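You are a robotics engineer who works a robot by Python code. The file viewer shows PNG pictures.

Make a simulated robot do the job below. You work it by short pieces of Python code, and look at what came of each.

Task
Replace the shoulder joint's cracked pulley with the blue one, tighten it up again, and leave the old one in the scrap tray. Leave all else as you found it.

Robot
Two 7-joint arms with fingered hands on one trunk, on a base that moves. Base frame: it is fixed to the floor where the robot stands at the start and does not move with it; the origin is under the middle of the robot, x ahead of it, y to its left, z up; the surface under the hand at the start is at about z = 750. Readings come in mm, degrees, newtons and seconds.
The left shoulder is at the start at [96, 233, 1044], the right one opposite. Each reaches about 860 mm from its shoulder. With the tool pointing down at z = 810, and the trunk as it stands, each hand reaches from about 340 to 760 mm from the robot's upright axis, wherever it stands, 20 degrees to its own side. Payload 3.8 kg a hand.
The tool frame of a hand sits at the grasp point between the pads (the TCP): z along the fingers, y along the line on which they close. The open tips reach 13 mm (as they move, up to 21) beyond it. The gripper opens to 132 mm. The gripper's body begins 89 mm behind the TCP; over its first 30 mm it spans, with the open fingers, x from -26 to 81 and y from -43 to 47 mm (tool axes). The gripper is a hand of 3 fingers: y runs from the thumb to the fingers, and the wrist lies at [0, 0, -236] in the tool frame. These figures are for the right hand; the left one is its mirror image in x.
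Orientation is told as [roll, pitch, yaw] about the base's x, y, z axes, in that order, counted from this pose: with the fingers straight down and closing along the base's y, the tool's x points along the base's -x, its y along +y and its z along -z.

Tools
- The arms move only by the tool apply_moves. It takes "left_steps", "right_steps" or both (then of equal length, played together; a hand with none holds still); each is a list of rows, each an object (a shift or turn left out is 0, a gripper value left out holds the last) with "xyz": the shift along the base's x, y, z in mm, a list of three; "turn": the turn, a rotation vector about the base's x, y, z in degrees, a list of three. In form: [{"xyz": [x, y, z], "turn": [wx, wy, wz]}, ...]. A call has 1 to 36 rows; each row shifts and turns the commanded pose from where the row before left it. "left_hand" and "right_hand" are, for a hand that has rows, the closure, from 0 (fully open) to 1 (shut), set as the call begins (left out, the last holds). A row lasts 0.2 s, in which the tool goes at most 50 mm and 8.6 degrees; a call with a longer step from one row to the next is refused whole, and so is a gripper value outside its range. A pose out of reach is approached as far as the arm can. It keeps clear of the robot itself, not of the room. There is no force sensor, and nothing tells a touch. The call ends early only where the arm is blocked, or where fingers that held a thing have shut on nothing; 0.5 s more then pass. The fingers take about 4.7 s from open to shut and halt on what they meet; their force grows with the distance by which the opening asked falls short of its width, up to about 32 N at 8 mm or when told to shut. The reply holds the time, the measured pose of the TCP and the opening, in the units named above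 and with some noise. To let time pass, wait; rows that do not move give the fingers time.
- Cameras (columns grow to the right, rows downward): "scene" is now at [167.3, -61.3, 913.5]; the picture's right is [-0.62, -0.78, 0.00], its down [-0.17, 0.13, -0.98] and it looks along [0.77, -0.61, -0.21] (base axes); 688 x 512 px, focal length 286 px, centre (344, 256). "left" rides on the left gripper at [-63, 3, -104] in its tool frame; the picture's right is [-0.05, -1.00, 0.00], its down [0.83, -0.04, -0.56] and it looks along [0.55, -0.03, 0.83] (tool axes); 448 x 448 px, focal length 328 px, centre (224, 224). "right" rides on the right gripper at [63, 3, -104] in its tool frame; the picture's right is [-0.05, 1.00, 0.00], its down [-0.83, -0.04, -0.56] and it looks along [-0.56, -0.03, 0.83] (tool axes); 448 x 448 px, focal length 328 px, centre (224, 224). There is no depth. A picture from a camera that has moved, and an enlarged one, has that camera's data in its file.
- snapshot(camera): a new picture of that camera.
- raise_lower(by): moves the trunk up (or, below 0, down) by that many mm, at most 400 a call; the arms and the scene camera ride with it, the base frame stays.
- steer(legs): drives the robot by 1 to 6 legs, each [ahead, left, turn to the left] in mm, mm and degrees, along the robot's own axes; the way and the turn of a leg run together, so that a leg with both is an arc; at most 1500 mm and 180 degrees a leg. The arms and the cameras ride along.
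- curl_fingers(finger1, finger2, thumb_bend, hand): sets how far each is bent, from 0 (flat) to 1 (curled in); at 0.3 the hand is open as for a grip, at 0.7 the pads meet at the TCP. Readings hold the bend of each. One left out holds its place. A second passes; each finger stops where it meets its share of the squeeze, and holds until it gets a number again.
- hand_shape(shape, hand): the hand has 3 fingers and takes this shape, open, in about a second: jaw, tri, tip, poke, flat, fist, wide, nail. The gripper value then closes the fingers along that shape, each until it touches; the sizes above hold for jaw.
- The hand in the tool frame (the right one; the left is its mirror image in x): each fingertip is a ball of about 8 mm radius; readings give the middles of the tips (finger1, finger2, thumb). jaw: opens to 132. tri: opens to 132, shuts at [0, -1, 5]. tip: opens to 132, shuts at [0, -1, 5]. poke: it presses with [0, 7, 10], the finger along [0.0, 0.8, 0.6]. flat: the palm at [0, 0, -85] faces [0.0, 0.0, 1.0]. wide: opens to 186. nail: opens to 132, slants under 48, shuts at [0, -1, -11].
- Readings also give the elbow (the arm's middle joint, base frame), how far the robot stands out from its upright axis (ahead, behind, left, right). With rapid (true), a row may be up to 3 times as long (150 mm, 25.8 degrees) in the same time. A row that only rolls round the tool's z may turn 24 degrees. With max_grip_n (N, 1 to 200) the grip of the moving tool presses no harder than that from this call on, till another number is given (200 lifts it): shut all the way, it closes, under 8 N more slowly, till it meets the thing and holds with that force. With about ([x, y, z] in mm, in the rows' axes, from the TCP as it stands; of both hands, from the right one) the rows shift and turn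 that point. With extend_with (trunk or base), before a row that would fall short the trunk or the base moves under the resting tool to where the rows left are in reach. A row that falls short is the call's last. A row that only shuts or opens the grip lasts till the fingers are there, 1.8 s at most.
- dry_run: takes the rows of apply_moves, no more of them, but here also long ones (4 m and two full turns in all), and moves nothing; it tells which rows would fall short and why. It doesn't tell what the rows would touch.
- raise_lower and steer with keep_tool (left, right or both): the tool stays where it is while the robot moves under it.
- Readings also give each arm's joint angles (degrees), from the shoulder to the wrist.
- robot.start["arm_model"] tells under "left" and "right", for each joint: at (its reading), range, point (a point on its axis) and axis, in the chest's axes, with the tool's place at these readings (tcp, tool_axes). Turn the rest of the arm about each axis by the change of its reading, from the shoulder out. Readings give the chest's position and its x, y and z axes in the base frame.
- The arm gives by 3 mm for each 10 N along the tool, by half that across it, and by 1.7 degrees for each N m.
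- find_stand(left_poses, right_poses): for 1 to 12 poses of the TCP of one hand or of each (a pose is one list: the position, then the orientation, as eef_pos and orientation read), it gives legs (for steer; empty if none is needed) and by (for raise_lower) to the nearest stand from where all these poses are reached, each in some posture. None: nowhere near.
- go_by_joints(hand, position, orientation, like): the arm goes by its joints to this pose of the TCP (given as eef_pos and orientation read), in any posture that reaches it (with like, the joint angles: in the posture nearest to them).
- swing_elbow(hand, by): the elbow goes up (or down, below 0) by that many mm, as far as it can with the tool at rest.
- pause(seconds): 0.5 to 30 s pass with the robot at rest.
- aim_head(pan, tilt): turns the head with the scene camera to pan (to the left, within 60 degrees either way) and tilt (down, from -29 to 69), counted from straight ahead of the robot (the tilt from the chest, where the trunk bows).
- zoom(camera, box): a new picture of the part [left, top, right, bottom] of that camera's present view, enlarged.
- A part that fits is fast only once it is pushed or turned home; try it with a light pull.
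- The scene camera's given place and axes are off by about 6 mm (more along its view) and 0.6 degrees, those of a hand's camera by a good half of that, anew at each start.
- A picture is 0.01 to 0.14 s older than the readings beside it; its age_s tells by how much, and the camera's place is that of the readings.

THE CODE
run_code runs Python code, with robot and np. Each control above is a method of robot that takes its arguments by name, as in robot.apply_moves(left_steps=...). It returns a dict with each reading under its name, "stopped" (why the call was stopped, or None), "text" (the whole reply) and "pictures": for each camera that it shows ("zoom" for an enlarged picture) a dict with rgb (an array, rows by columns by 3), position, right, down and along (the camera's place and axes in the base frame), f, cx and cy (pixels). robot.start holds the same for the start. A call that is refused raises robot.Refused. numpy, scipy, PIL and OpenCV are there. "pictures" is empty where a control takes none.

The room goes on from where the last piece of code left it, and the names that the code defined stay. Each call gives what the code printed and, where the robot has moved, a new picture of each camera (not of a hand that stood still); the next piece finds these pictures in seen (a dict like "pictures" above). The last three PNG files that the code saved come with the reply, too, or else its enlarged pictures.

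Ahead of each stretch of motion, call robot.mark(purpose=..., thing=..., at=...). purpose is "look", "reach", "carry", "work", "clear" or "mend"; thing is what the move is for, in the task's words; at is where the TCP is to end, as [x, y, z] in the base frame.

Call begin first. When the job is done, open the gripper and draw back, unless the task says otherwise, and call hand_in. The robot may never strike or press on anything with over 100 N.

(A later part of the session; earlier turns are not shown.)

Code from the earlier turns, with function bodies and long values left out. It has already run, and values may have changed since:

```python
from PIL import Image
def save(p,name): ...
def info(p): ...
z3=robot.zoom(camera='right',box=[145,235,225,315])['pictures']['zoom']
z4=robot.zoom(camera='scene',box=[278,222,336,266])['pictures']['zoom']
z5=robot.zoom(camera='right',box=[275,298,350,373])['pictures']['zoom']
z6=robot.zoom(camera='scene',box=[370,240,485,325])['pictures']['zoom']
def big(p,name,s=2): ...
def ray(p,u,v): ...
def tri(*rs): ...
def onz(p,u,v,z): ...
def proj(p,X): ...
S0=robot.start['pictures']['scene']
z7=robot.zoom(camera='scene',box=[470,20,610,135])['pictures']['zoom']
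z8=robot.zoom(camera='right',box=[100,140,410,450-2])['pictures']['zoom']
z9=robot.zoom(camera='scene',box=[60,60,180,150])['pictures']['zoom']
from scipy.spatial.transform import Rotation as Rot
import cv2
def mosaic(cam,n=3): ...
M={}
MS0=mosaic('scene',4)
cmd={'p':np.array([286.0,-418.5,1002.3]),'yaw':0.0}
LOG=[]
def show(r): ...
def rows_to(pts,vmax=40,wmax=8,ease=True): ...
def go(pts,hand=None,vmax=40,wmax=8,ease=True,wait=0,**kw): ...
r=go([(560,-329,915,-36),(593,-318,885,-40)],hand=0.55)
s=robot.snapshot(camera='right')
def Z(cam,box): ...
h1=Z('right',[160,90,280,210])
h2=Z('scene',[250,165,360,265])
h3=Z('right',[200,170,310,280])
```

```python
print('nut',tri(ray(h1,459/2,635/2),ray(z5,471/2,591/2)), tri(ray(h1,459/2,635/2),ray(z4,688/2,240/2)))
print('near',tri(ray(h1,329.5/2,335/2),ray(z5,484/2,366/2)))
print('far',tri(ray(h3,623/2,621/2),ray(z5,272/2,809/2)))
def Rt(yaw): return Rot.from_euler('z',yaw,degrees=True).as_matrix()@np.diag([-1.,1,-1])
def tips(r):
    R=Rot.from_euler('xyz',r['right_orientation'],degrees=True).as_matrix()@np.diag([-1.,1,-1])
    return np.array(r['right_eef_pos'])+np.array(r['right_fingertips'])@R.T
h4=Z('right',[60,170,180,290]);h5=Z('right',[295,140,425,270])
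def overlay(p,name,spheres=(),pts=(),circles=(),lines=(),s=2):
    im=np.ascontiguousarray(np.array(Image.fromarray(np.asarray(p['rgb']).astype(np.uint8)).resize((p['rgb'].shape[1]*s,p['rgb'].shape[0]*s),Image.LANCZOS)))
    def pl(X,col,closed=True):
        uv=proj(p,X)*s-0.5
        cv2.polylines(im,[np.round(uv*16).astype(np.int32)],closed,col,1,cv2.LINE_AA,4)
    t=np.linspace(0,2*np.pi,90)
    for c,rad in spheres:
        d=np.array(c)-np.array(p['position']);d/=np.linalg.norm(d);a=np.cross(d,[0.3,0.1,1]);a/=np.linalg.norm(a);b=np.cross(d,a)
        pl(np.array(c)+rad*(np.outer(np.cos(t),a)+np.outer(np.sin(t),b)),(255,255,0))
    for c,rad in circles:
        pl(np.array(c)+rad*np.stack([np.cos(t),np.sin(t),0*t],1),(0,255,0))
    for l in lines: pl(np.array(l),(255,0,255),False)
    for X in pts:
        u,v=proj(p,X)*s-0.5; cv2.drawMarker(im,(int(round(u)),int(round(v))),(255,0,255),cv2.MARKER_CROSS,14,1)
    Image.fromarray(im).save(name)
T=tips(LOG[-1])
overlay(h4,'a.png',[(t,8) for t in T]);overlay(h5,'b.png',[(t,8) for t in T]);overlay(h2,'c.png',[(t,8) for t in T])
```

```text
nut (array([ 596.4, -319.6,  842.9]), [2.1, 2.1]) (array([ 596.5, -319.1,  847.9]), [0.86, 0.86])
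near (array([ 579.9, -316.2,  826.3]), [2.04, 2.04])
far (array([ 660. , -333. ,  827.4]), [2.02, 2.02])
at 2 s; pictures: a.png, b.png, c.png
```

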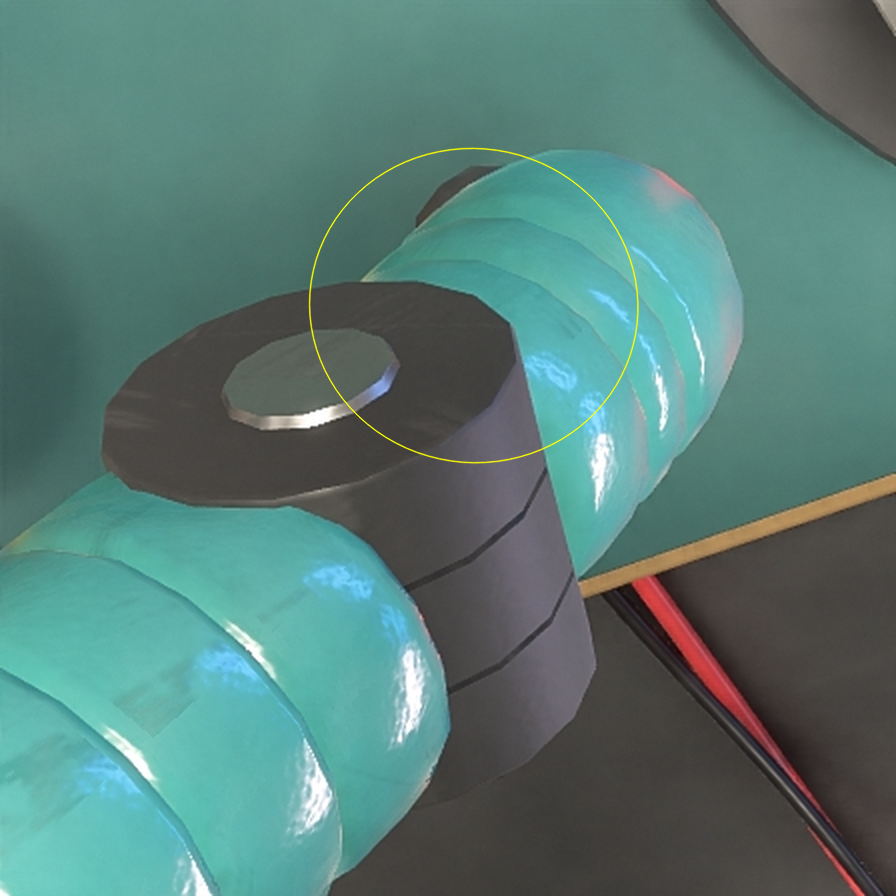

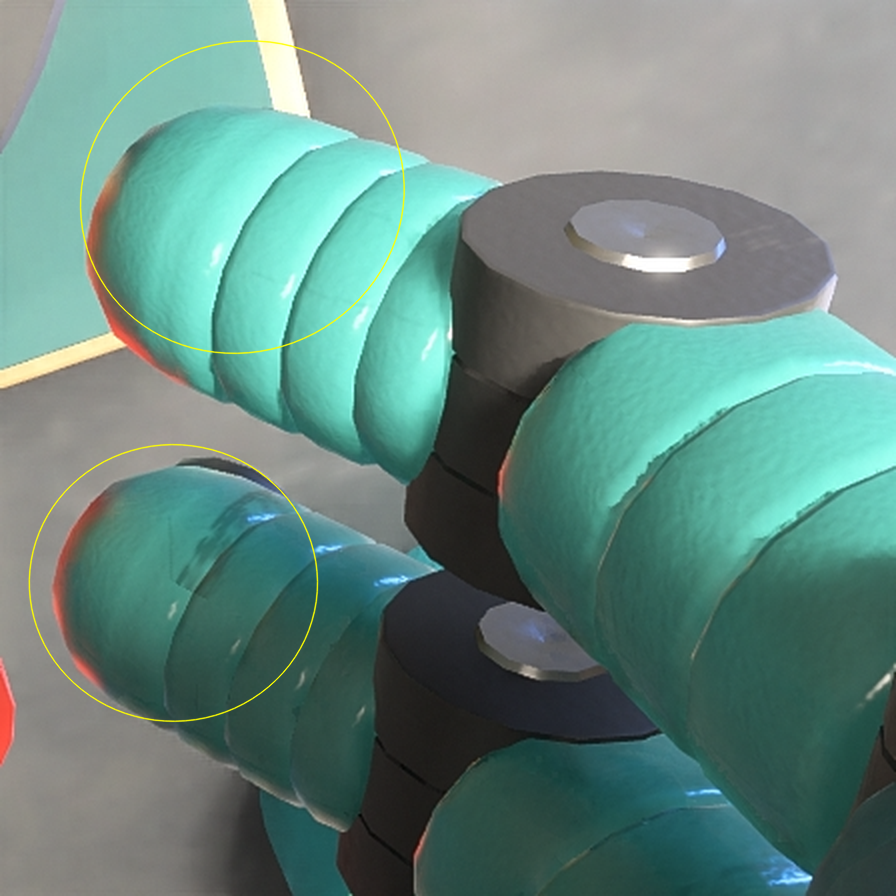

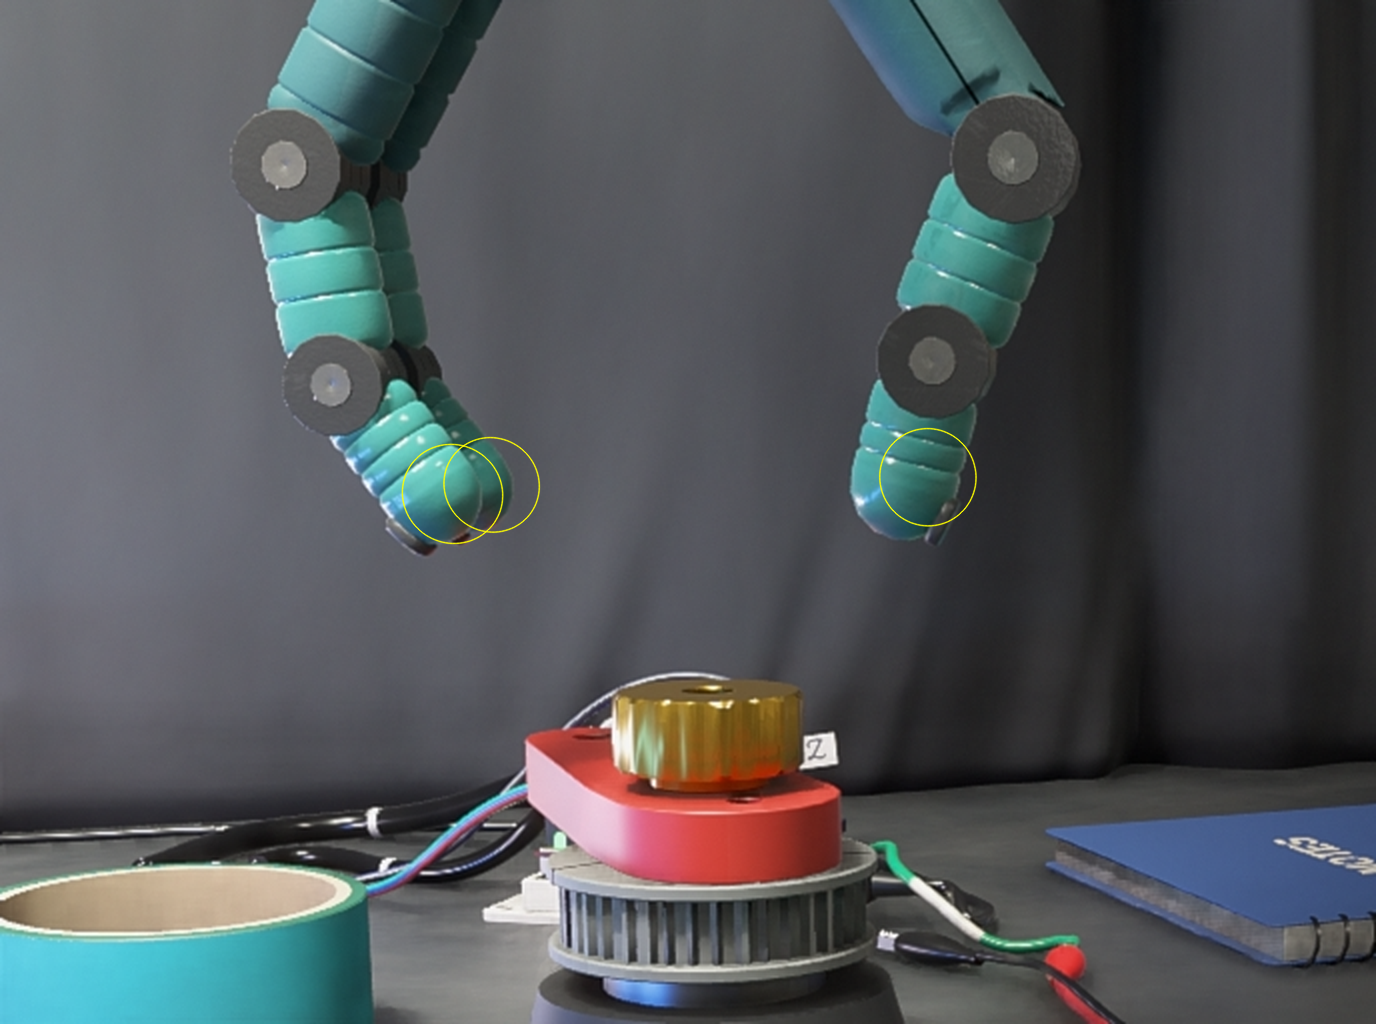

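```python
def stitch(ms):
    n=int(round(len(ms)**.5))
    p=dict(ms[0]);p['rgb']=np.vstack([np.hstack([ms[j*n+i]['rgb'] for i in range(n)]) for j in range(n)]);return p
RS=stitch(M['start']);RH=stitch(M['hover']);SS=stitch(MS0)
print(info(RS),RS['rgb'].shape,info(SS),SS['rgb'].shape)
overlay(RS,'a.png',[(t,8) for t in tips(robot.start)],s=1);overlay(RH,'b.png',s=1);overlay(z7,'c.png',[(t,8) for t in tips(robot.start)])
```

```text
{'position': [222.7, -416.2, 1106.1], 'right': [0.0496, 0.9988, -0.0007], 'down': [0.8312, -0.0409, 0.5545], 'along': [0.5538, -0.028, -0.8321], 'f': 1312.5, 'cx': 896.0, 'cy': 896.0, 'age_s': 0.051} (1792, 1792, 3) {'position': [167.3, -61.3, 913.5], 'right': [-0.62, -0.7846, 0.0], 'down': [-0.1669, 0.1319, -0.9771], 'along': [0.7667, -0.6058, -0.2127], 'f': 1142.7, 'cx': 1376.0, 'cy': 1024.0, 'age_s': 0.043} (2048, 2752, 3)
at 2 s; pictures: a.png, b.png, c.png
```

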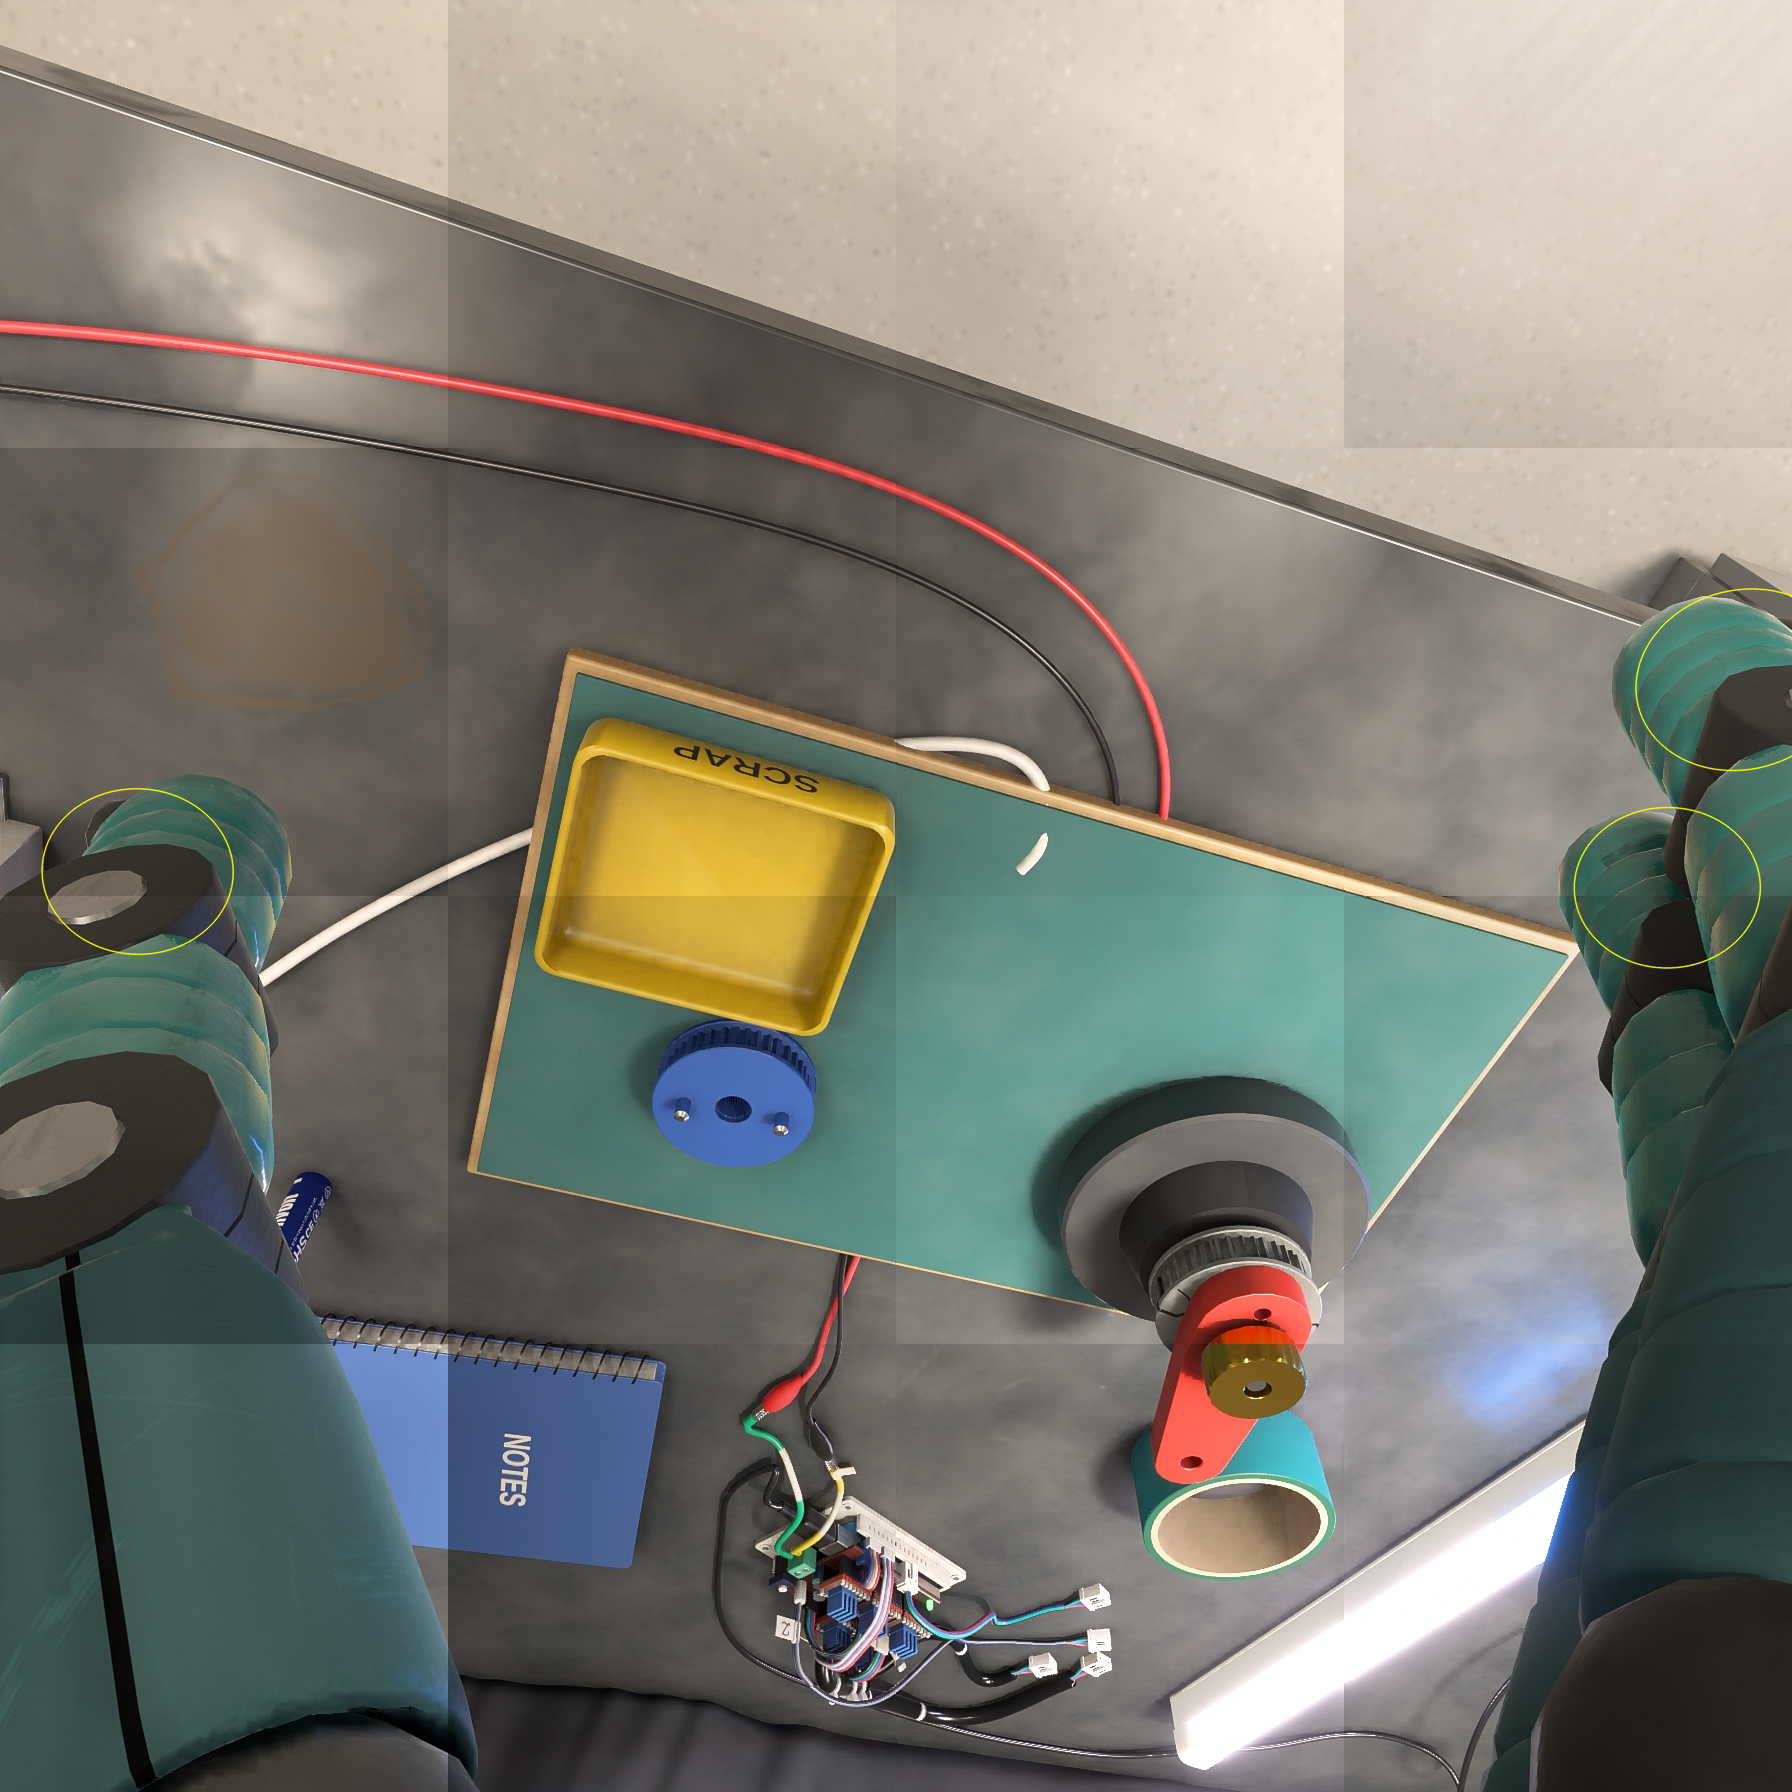

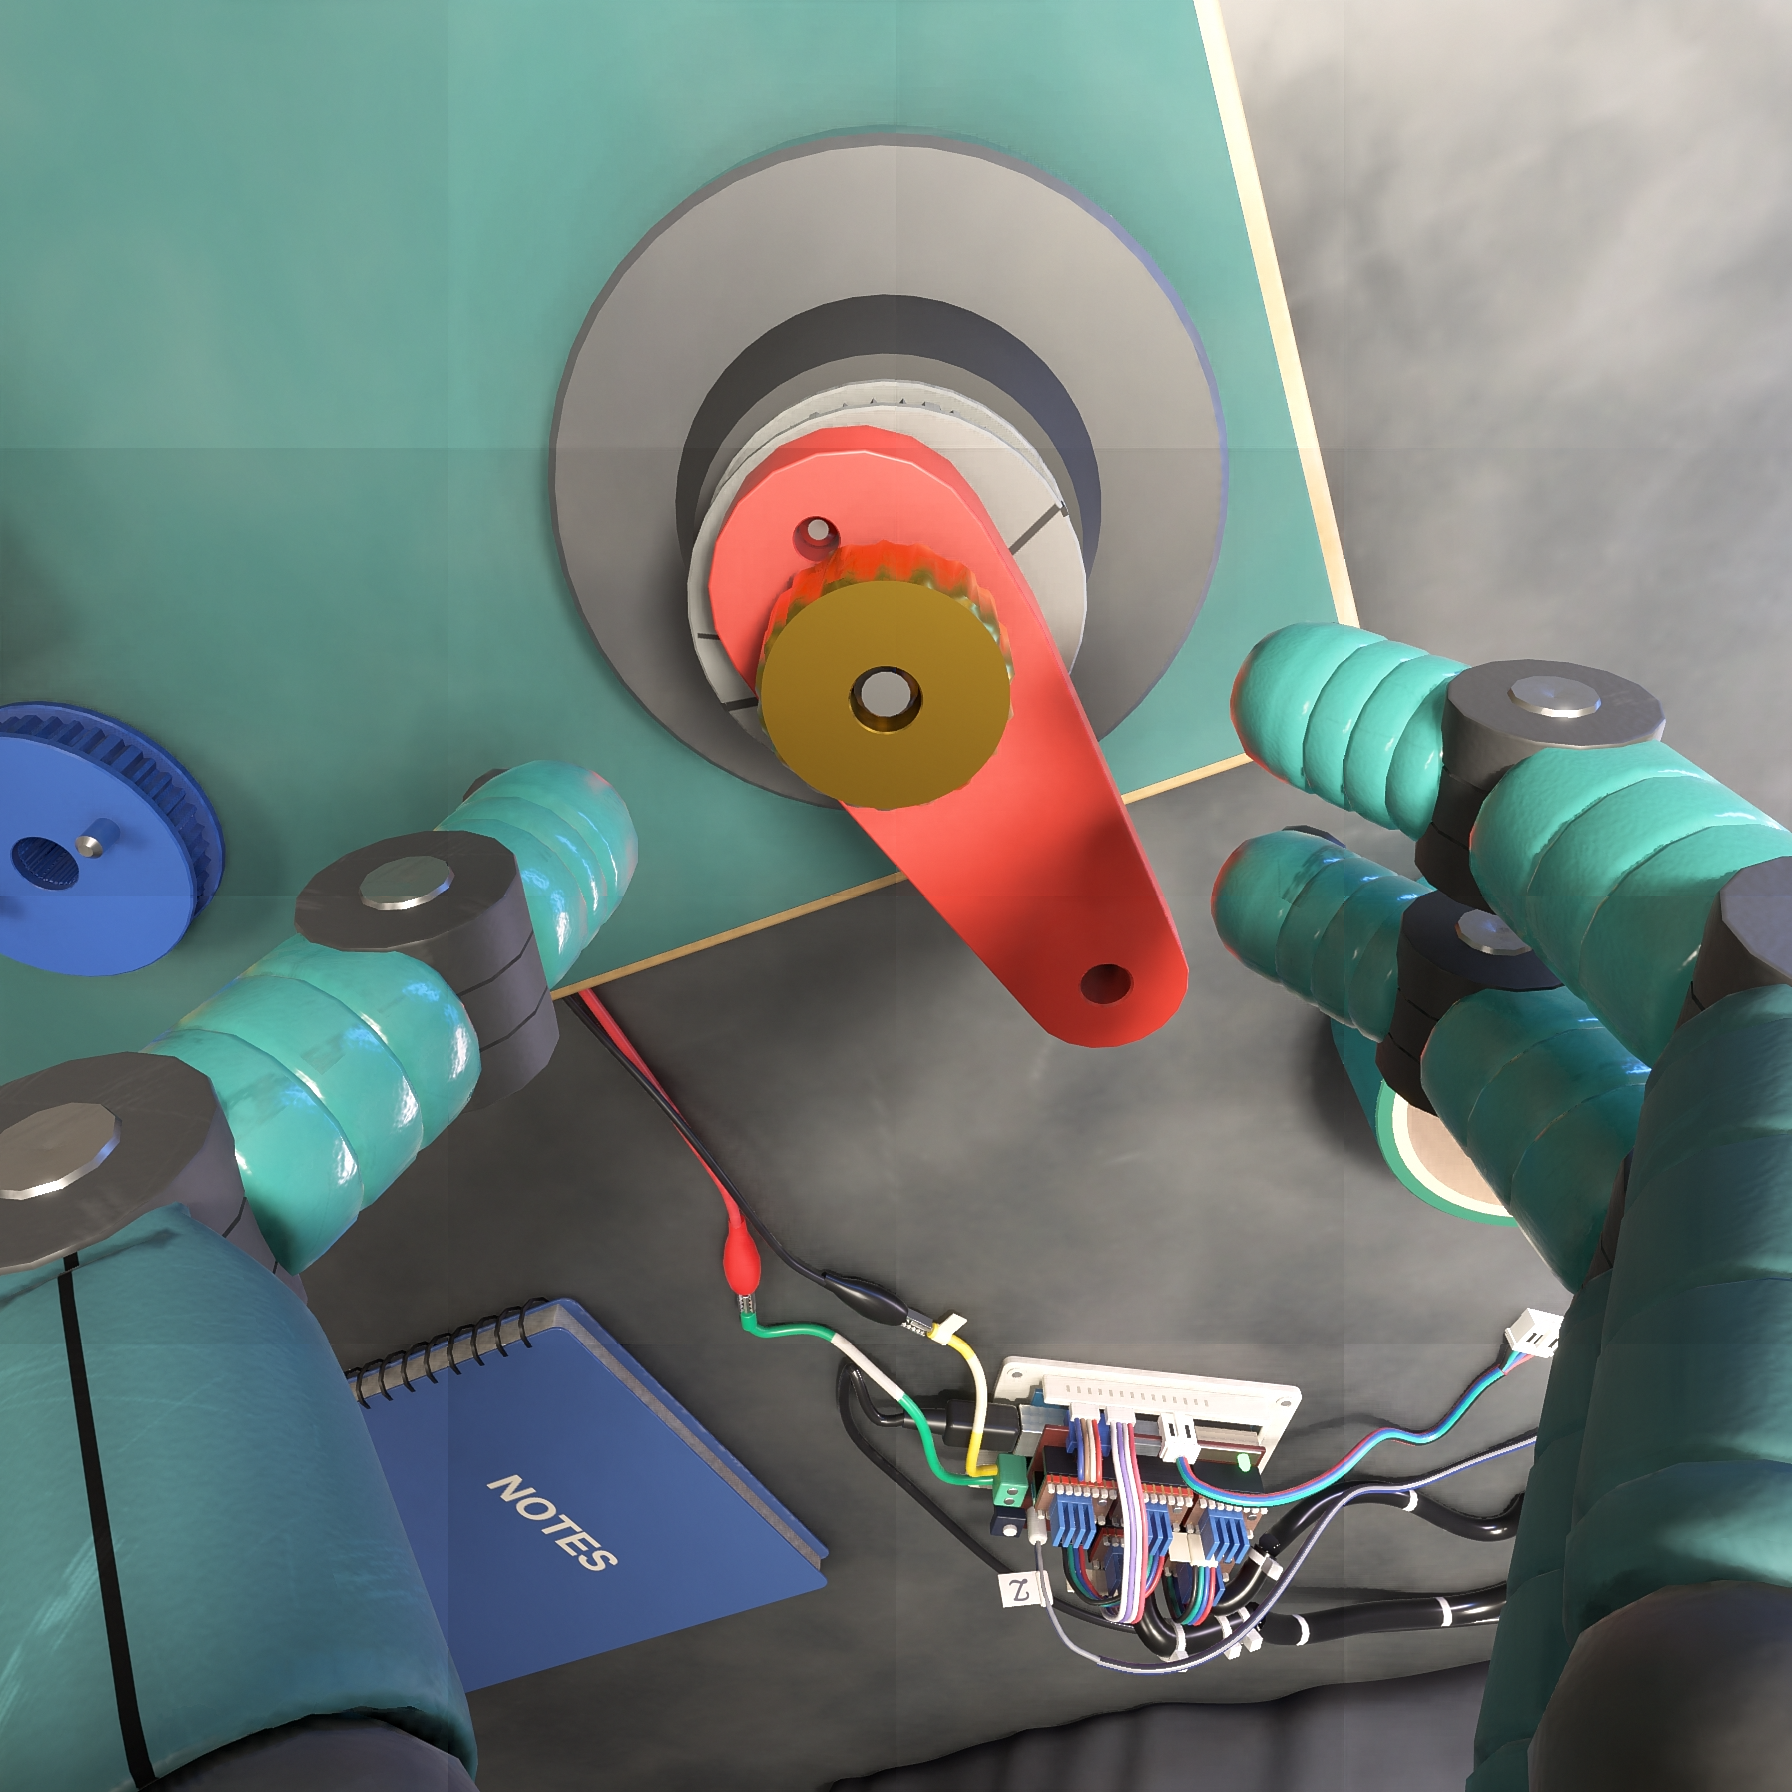

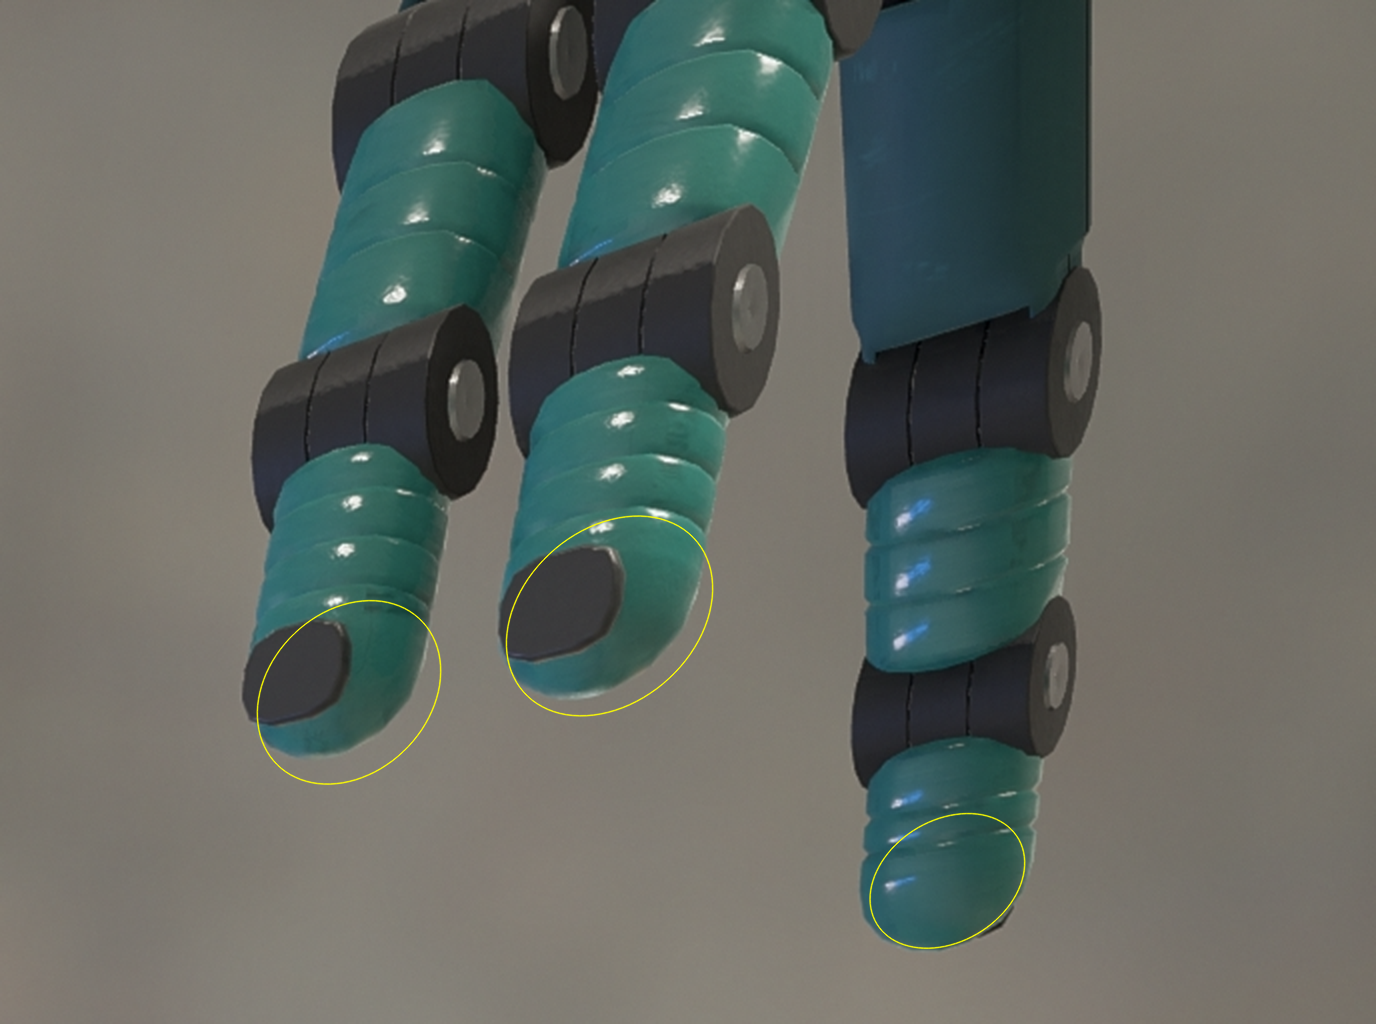

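```python
from scipy.optimize import least_squares
def camR(p):
    R=np.array([p['right'],p['down'],p['along']],float).T
    U,_,V=np.linalg.svd(R);return U@V
def toolR(r): return Rot.from_euler('xyz',r['right_orientation'],degrees=True).as_matrix()@np.diag([-1.,1,-1])
ST={}
def station(name,r,pic): ST[name]=dict(r=r,pic=pic)
station('start',robot.start,RS);station('hover',LOG[0],RH)
for s in ST.values():
    print(np.round(toolR(s['r']).T@camR(s['pic']),4).T.tolist(), toolR(s['r']).T@(np.array(s['pic']['position'])-s['r']['right_eef_pos']))
OBS=[] # (pic, station or 'scene', name, u, v, sigma px)
def ob(p,st,name,u,v,s=1,sig=1.0): OBS.append((p,st,name,(u+0.5)/s,(v+0.5)/s,sig))
for a in [(h1,'hover','nut',459,635,2),(z5,'start','nut',471,591,2),(z4,'scene','nut',688,240,2,1.5),
 (h1,'hover','near',329.5,335,2),(z5,'start','near',484,366,2),(z4,'scene','near',771,491,2,1.5),
 (h3,'hover','far',623,621,2),(z5,'start','far',272,809,2),(z4,'scene','far',430,346,2,2),
 (z6,'scene','blue',350,308,2),(z3,'start','blue',214.5,237,1),(RH,'hover','blue',45,863,1),
 (z6,'scene','pin1',264,272,2),(z3,'start','pin1',281,269,1),(RH,'hover','pin1',86,847,1),
 (z6,'scene','pin2',438,253,2),(z3,'start','pin2',141.5,249,1),
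 (RS,'start','O',516,1457,1,1.5),(RH,'hover','O',528,1507,1,1.5),(RS,'start','S',512,1499,1,1.5),(RH,'hover','S',599,1559,1,1.5),
 (RS,'start','h1',847,1505,1,1.5),(RH,'hover','h1',1016,1374,1,1.5),(RS,'start','h2',956,1578,1,1.5),(RH,'hover','h2',1285,1402,1,1.5),
 (RS,'start','Z',786,1628,1,1.5),(RH,'hover','Z',1020,1589,1,1.5),(z4,'scene','Z',935,377,2,3),
 (RS,'start','led',930,1605,1,2),(RH,'hover','led',1244,1463,1,2),(z4,'scene','led',351,583,2,4),
 (RS,'start','c3',478,1170,1),(z6,'scene','c3',541,270,2,2),(RS,'start','w',1046,834,1,1.5),(z6,'scene','w',356,708,2,2),
 (RS,'start','td0',97,894,1,2),(z7,'scene','td0',1058,675,2,1.5),(RS,'start','T:start:tm',45,1145,1,3),(z7,'scene','T:start:tm',1080,361,2,1.5),
 (RH,'hover','td1',406,880,1,2),(h2,'scene','td1',931,360,2),(RH,'hover','T:hover:tm',45,1147,1,3),(h2,'scene','T:hover:tm',1012,157,2),
 (RH,'hover','fd1',1555,693,1,2),(h2,'scene','fd1',330,384,2),
 (h4,'hover','F:hover:2',570,325,2,12),(h5,'hover','F:hover:0',240,255,2,10),(h5,'hover','F:hover:1',187,598,2,10),
 (h2,'scene','F:hover:0',431,494,2,2.5),(h2,'scene','F:hover:1',464,486,2,2.5),(h2,'scene','F:hover:2',904,485,2,2.5),
 (z7,'scene','F:start:0',603,598,2,6),(z7,'scene','F:start:1',338,667,2,6),(z7,'scene','F:start:2',947,875,2,5)]: ob(*a)
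TM=np.array([63,3,-104.])
RM=Rot.from_matrix([toolR(s['r']).T@camR(s['pic']) for s in ST.values()]).mean().as_matrix()
CAL={}
def BA(verbose=True):
    names=sorted({o[2] if not o[2].startswith('T:') else 'T:'+o[2].split(':')[2] for o in OBS if not o[2].startswith('F:')})
    sts=list(ST)
    X0=[]
    for n in names:
        if n.startswith('T:'): X0.append([10,-50,-45]);continue
        rs=[ray(o[0],o[3],o[4]) for o in OBS if o[2]==n];X0.append(tri(*rs)[0])
    x0=np.r_[np.zeros(12+6*len(sts)),np.ravel(X0)]
    def unpack(x):
        P=dict(zip(names,x[12+6*len(sts):].reshape(-1,3)));TP={}
        for i,s in enumerate(sts):
            d=x[12+6*i:18+6*i];Rc=camR(ST[s]['pic'])@RM.T
            TP[s]=(Rot.from_rotvec(d[3:],degrees=True).as_matrix()@Rc,np.array(ST[s]['pic']['position'])-Rc@TM+d[:3])
        return P,TP
    def res(x,full=False):
        P,TP=unpack(x);out=[]
        Rh=RM@Rot.from_rotvec(x[3:6],degrees=True).as_matrix();th=TM+RM@x[:3]
        Rs=camR(S0)@Rot.from_rotvec(x[9:12],degrees=True).as_matrix();ts=np.array(S0['position'])+camR(S0)@x[6:9]
        for p,st,n,u,v,sig in OBS:
            if n.startswith('F:'):
                _,s,i=n.split(':');X=TP[s][1]+TP[s][0]@np.array(ST[s]['r']['right_fingertips'][int(i)])
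            elif n.startswith('T:'):
                _,s,i=n.split(':');X=TP[s][1]+TP[s][0]@P['T:'+i]
            else: X=P[n]
            R,t=(Rs,ts) if st=='scene' else (TP[st][0]@Rh,TP[st][1]+TP[st][0]@th)
            c=R.T@(X-t);out+=[(p['cx']+p['f']*c[0]/c[2]-u)/sig,(p['cy']+p['f']*c[1]/c[2]-v)/sig]
        if full: CAL.update(Rh=Rh,th=th,Rs=Rs,ts=ts,P=P,TP=TP,x=x);return np.array(out).reshape(-1,2)
        out+=list(x[:12]/[3,3,5,.35,.35,.35,5,5,9,.6,.6,.6])
        for i,s in enumerate(sts):
            out+=list(x[12+6*i:18+6*i]/[.5,.5,.5,.06,.06,.06])+list((TP[s][1]-ST[s]['r']['right_eef_pos'])/0.6)
        return np.array(out)
    sol=least_squares(res,x0,loss='soft_l1',f_scale=2);e=res(sol.x,True)
    sd=np.sqrt(np.diag(np.linalg.inv(sol.jac.T@sol.jac)))
    print('hand',np.round(sol.x[:6],2),np.round(sd[:6],2),'\nscene',np.round(sol.x[6:12],2),np.round(sd[6:12],2),'rms',np.sqrt((e**2).mean()))
    for i,s in enumerate(sts): print(s,np.round(sol.x[12+6*i:18+6*i],2),np.round(CAL['TP'][s][1],2),ST[s]['r']['right_eef_pos'])
    if verbose:
        for n in names: print(n,np.round(CAL['P'][n],2))
    for o,q in zip(OBS,e):
        if np.abs(q).max()>2: print('  big',o[1],o[2],np.round(q,1))
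BA()
```

```text
[[-0.0496, 0.9988, -0.0011], [-0.8312, -0.0419, -0.5544], [-0.5538, -0.0266, 0.8322]] [  64.3           1.11935653 -103.50211129]
[[-0.0522, 0.9986, 0.0001], [-0.8307, -0.0434, -0.555], [-0.5543, -0.0291, 0.8318]] [  63.09278397    2.16801092 -103.39003985]
hand [-3.24 -1.37 -6.69 -0.25 -0.13 -0.03] [0.52 0.59 0.6  0.12 0.11 0.14] 
scene [ 5.35  3.09  4.2   0.47 -0.14 -0.12] [1.32 1.42 1.07 0.18 0.14 0.13] rms 0.306447678455259
start [ 0.49  0.78  0.24  0.02 -0.01 -0.01] [ 286.16 -418.46 1002.32] [287.0, -417.5, 1002.6]
hover [ 0.32  0.25  0.23 -0.01  0.02  0.01] [ 594.44 -315.96  886.64] [594.8, -315.5, 887.0]
O [ 743.74 -615.41  765.38]
S [ 779.85 -625.58  763.  ]
T:tm [ 10.54 -57.68 -48.  ]
Z [ 840.2  -502.03  793.9 ]
blue [ 529.22 -491.17  776.32]
c3 [ 569.92 -593.83  760.62]
far [ 657.25 -334.64  832.13]
fd1 [ 611.22 -264.56  899.37]
h1 [ 808.08 -472.53  753.9 ]
h2 [ 871.81 -421.81  754.96]
led [ 863.53 -435.28  772.61]
near [ 575.83 -317.59  832.05]
nut [ 592.52 -321.03  848.38]
pin1 [ 533.28 -474.46  784.01]
pin2 [ 525.   -507.62  784.1 ]
td0 [ 276.56 -489.27 1019.08]
td1 [ 558.52 -343.74  903.19]
w [ 433.23 -383.12  759.73]
at 2 s; pictures: none, as the robot has not moved
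```

```python
def fix(p,cam=None):
    q=dict(p)
    if cam is None: cam='scene' if np.linalg.norm(np.array(p['position'])-S0['position'])<120 else 'right'
    x=CAL['x'][6:12] if cam=='scene' else CAL['x'][:6]
    R=camR(p);t=np.array(p['position'])
    if cam=='scene' and np.linalg.norm(t-S0['position'])<1.5: R=camR(S0);t=np.array(S0['position'])
    q['position']=t+R@x[:3];R=R@Rot.from_rotvec(x[3:],degrees=True).as_matrix()
    q['right'],q['down'],q['along']=R.T
    return q
def tcp_from(p):
    Rc=camR(p)@RM.T;return np.round(np.array(p['position'])-Rc@TM+[0.4,0.5,0.25],2)
cmd['p']=np.array([594.45,-316.0,886.6])
AX=np.array([592.5,-321.0])
robot.mark(purpose='reach',thing='thumb nut of the shoulder joint',at=[592.5,-321,848.2])
r=go([(AX[0],AX[1],868,-40),(AX[0],AX[1],848.2,-40)],hand=0.66,vmax=14)
a=Z('right',[120,120,330,330]);b=Z('scene',[262,200,352,267])
print(tcp_from(a))
overlay(fix(a),'a.png',circles=[((*AX,848.4),15)],pts=[(*tcp_from(a)[:2],848.4)]);overlay(fix(b),'b.png',[(t,8) for t in tips(r)])
```

```text
t 3.8 stopped None
  right_eef_pos [591.2, -322.3, 845.9]
  right_orientation [0.1, -0.1, -39.9]
  right_width 43.5
  right_fingertips [[11.7, 29.4, 5.5], [-12.2, 30.4, 4.9], [-0.4, -30.9, 4.1]]
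  right_bend [0.57, 0.57, 0.57]
  right_joint angles [-51.0, 146.2, 76.9, 69.7, -68.8, 80.5, 154.8]
  chest position [48.5, 0.5, 1033.9]
  cmd [ 592.5 -321.   848.2] -40.0
[ 592.01 -322.17  847.02]
at 4 s; pictures: scene, right, a.png, b.png
```

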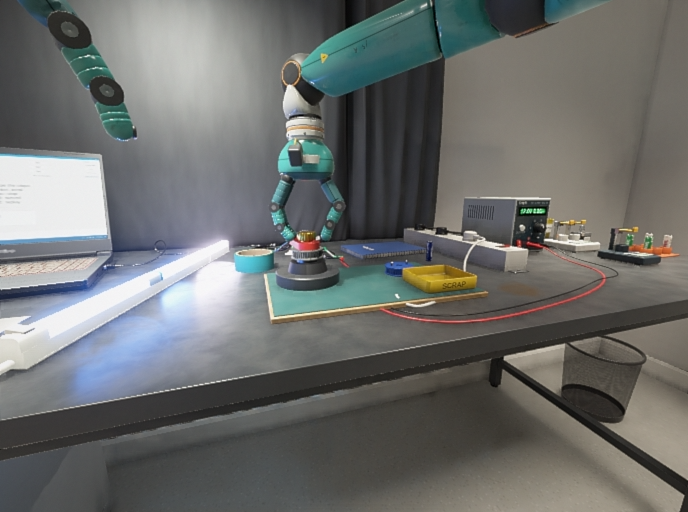

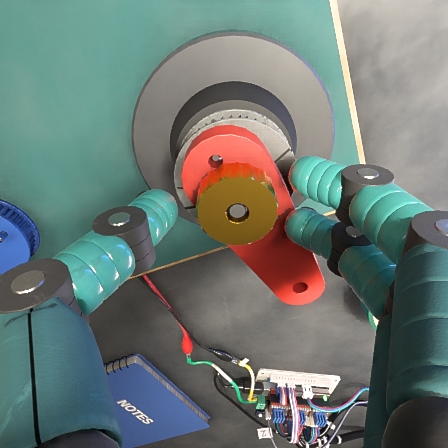

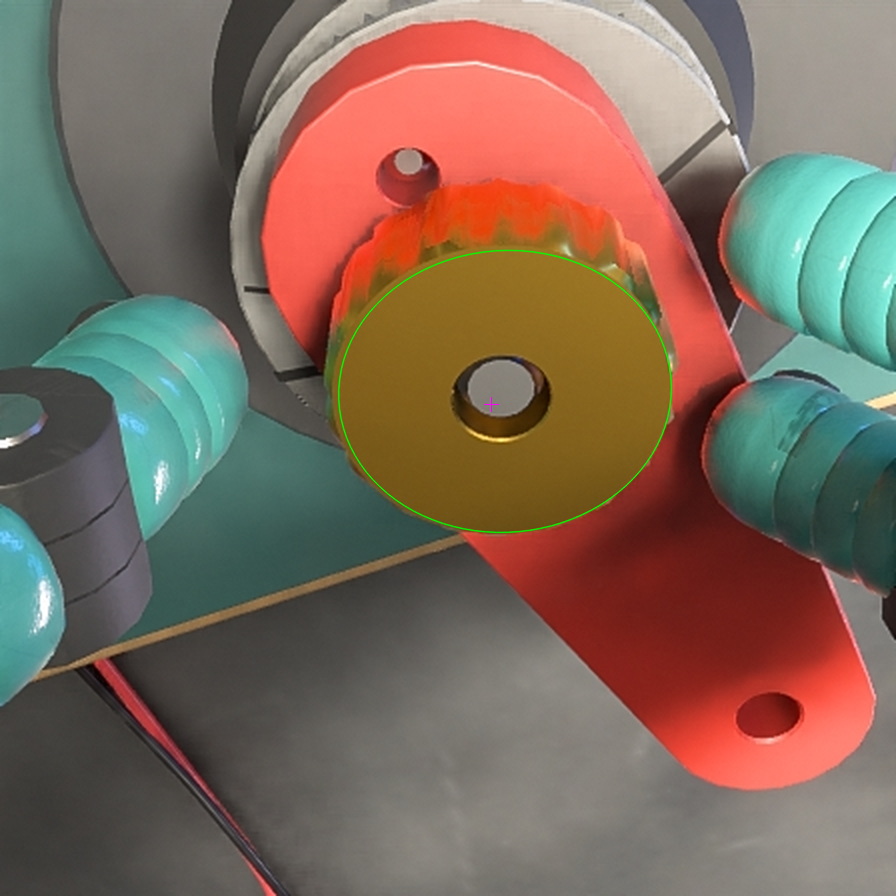

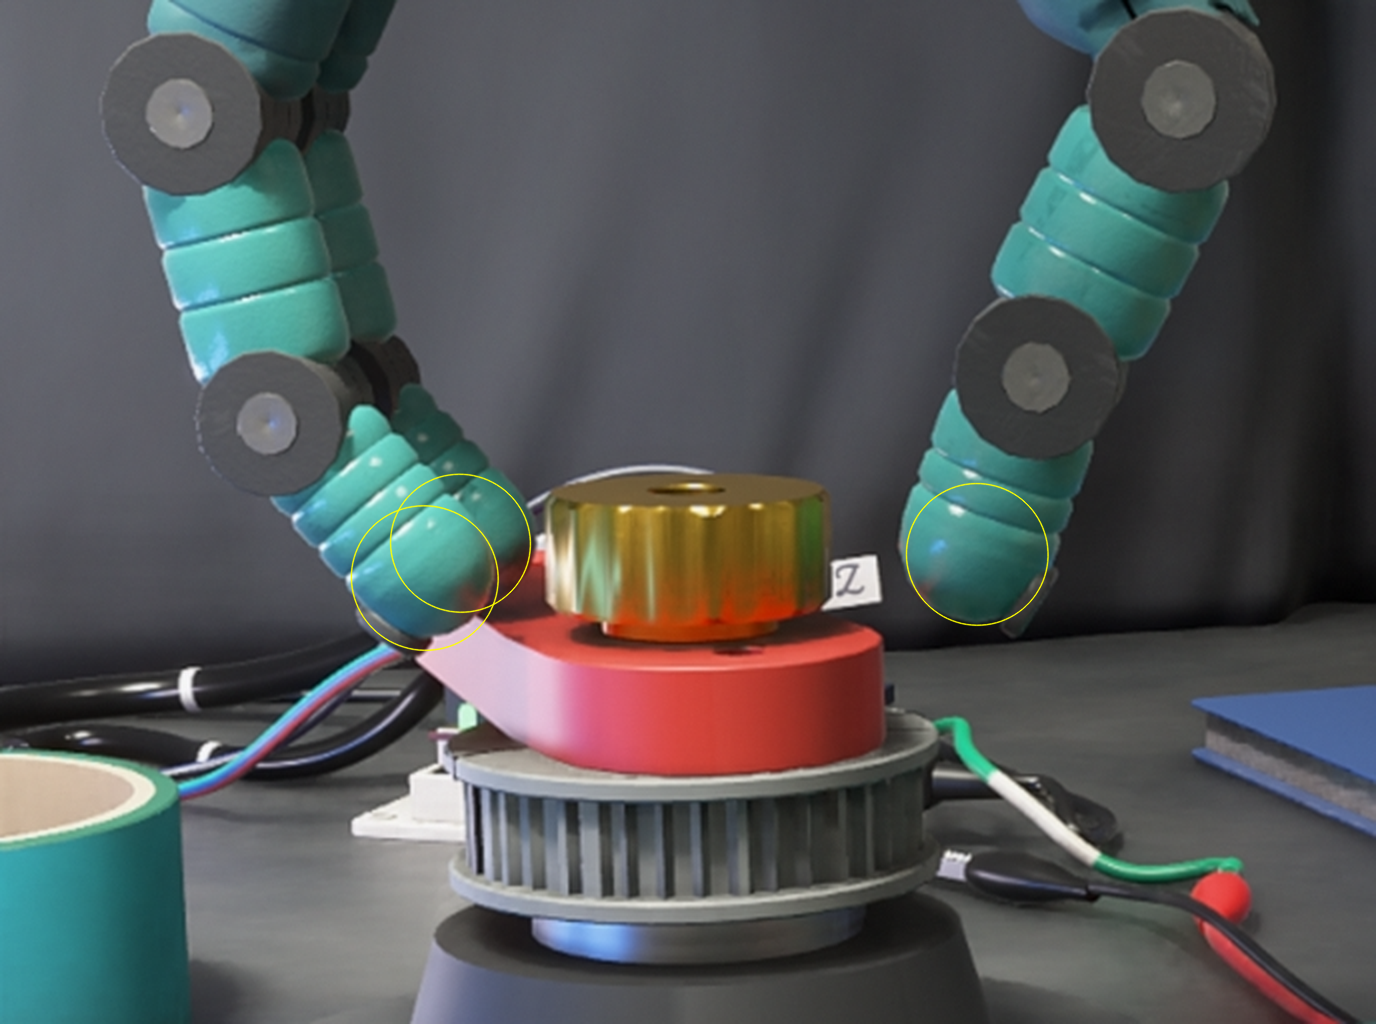

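```python
cmd['p']=np.array([591.8,-322.3,846.8])
robot.mark(purpose='reach',thing='thumb nut of the shoulder joint',at=[592.5,-321,848.2])
r=go([(AX[0],AX[1],848.2,-40)],hand=1.0,wait=4)
a=Z('right',[120,120,330,330]);print(tcp_from(a))
overlay(fix(a),'a.png',circles=[((*AX,848.4),15)],pts=[(*tcp_from(a)[:2],848.4)])
robot.mark(purpose='work',thing='loosen the thumb nut',at=[592.5,-321,848.5])
r=go([(AX[0],AX[1],848.2,-16)],wmax=8)
a=Z('right',[120,120,330,330]);b=Z('scene',[262,200,352,267])
print(tcp_from(a))
overlay(fix(a),'b.png',circles=[((*AX,848.4),15)],pts=[(*tcp_from(a)[:2],848.4),CAL['P']['near'],CAL['P']['far']]);overlay(fix(b),'c.png',pts=[CAL['P']['near'],CAL['P']['far'],CAL['P']['nut']])
```

```text
t 5.3 stopped None
  right_eef_pos [592.7, -320.7, 847.4]
  right_orientation [0.1, -0.1, -39.9]
  right_width 24.5
  right_fingertips [[11.8, 18.0, 4.8], [-12.3, 17.7, 5.0], [0.0, -21.4, 2.9]]
  right_bend [0.64, 0.65, 0.61]
  right_joint angles [-50.9, 146.6, 76.9, 69.3, -68.7, 80.6, 154.8]
  chest position [48.7, 0.3, 1033.9]
  cmd [ 592.5 -321.   848.2] -40.0
[ 593.88 -321.59  848.06]
t 7.0 stopped None
  right_eef_pos [593.1, -320.7, 847.6]
  right_orientation [0.1, 0.1, -16.4]
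  right_width 23.8
  right_fingertips [[11.8, 18.0, 4.8], [-12.3, 17.7, 5.0], [0.4, -20.9, 3.4]]
  right_bend [0.64, 0.65, 0.62]
  right_joint angles [-50.8, 146.7, 76.7, 68.9, -68.3, 80.8, 131.0]
  chest position [48.9, 0.3, 1033.9]
  cmd [ 592.5 -321.   848.2] -16.0
[ 593.34 -321.82  846.56]
at 7 s; pictures: scene, right, a.png, b.png, c.png
```

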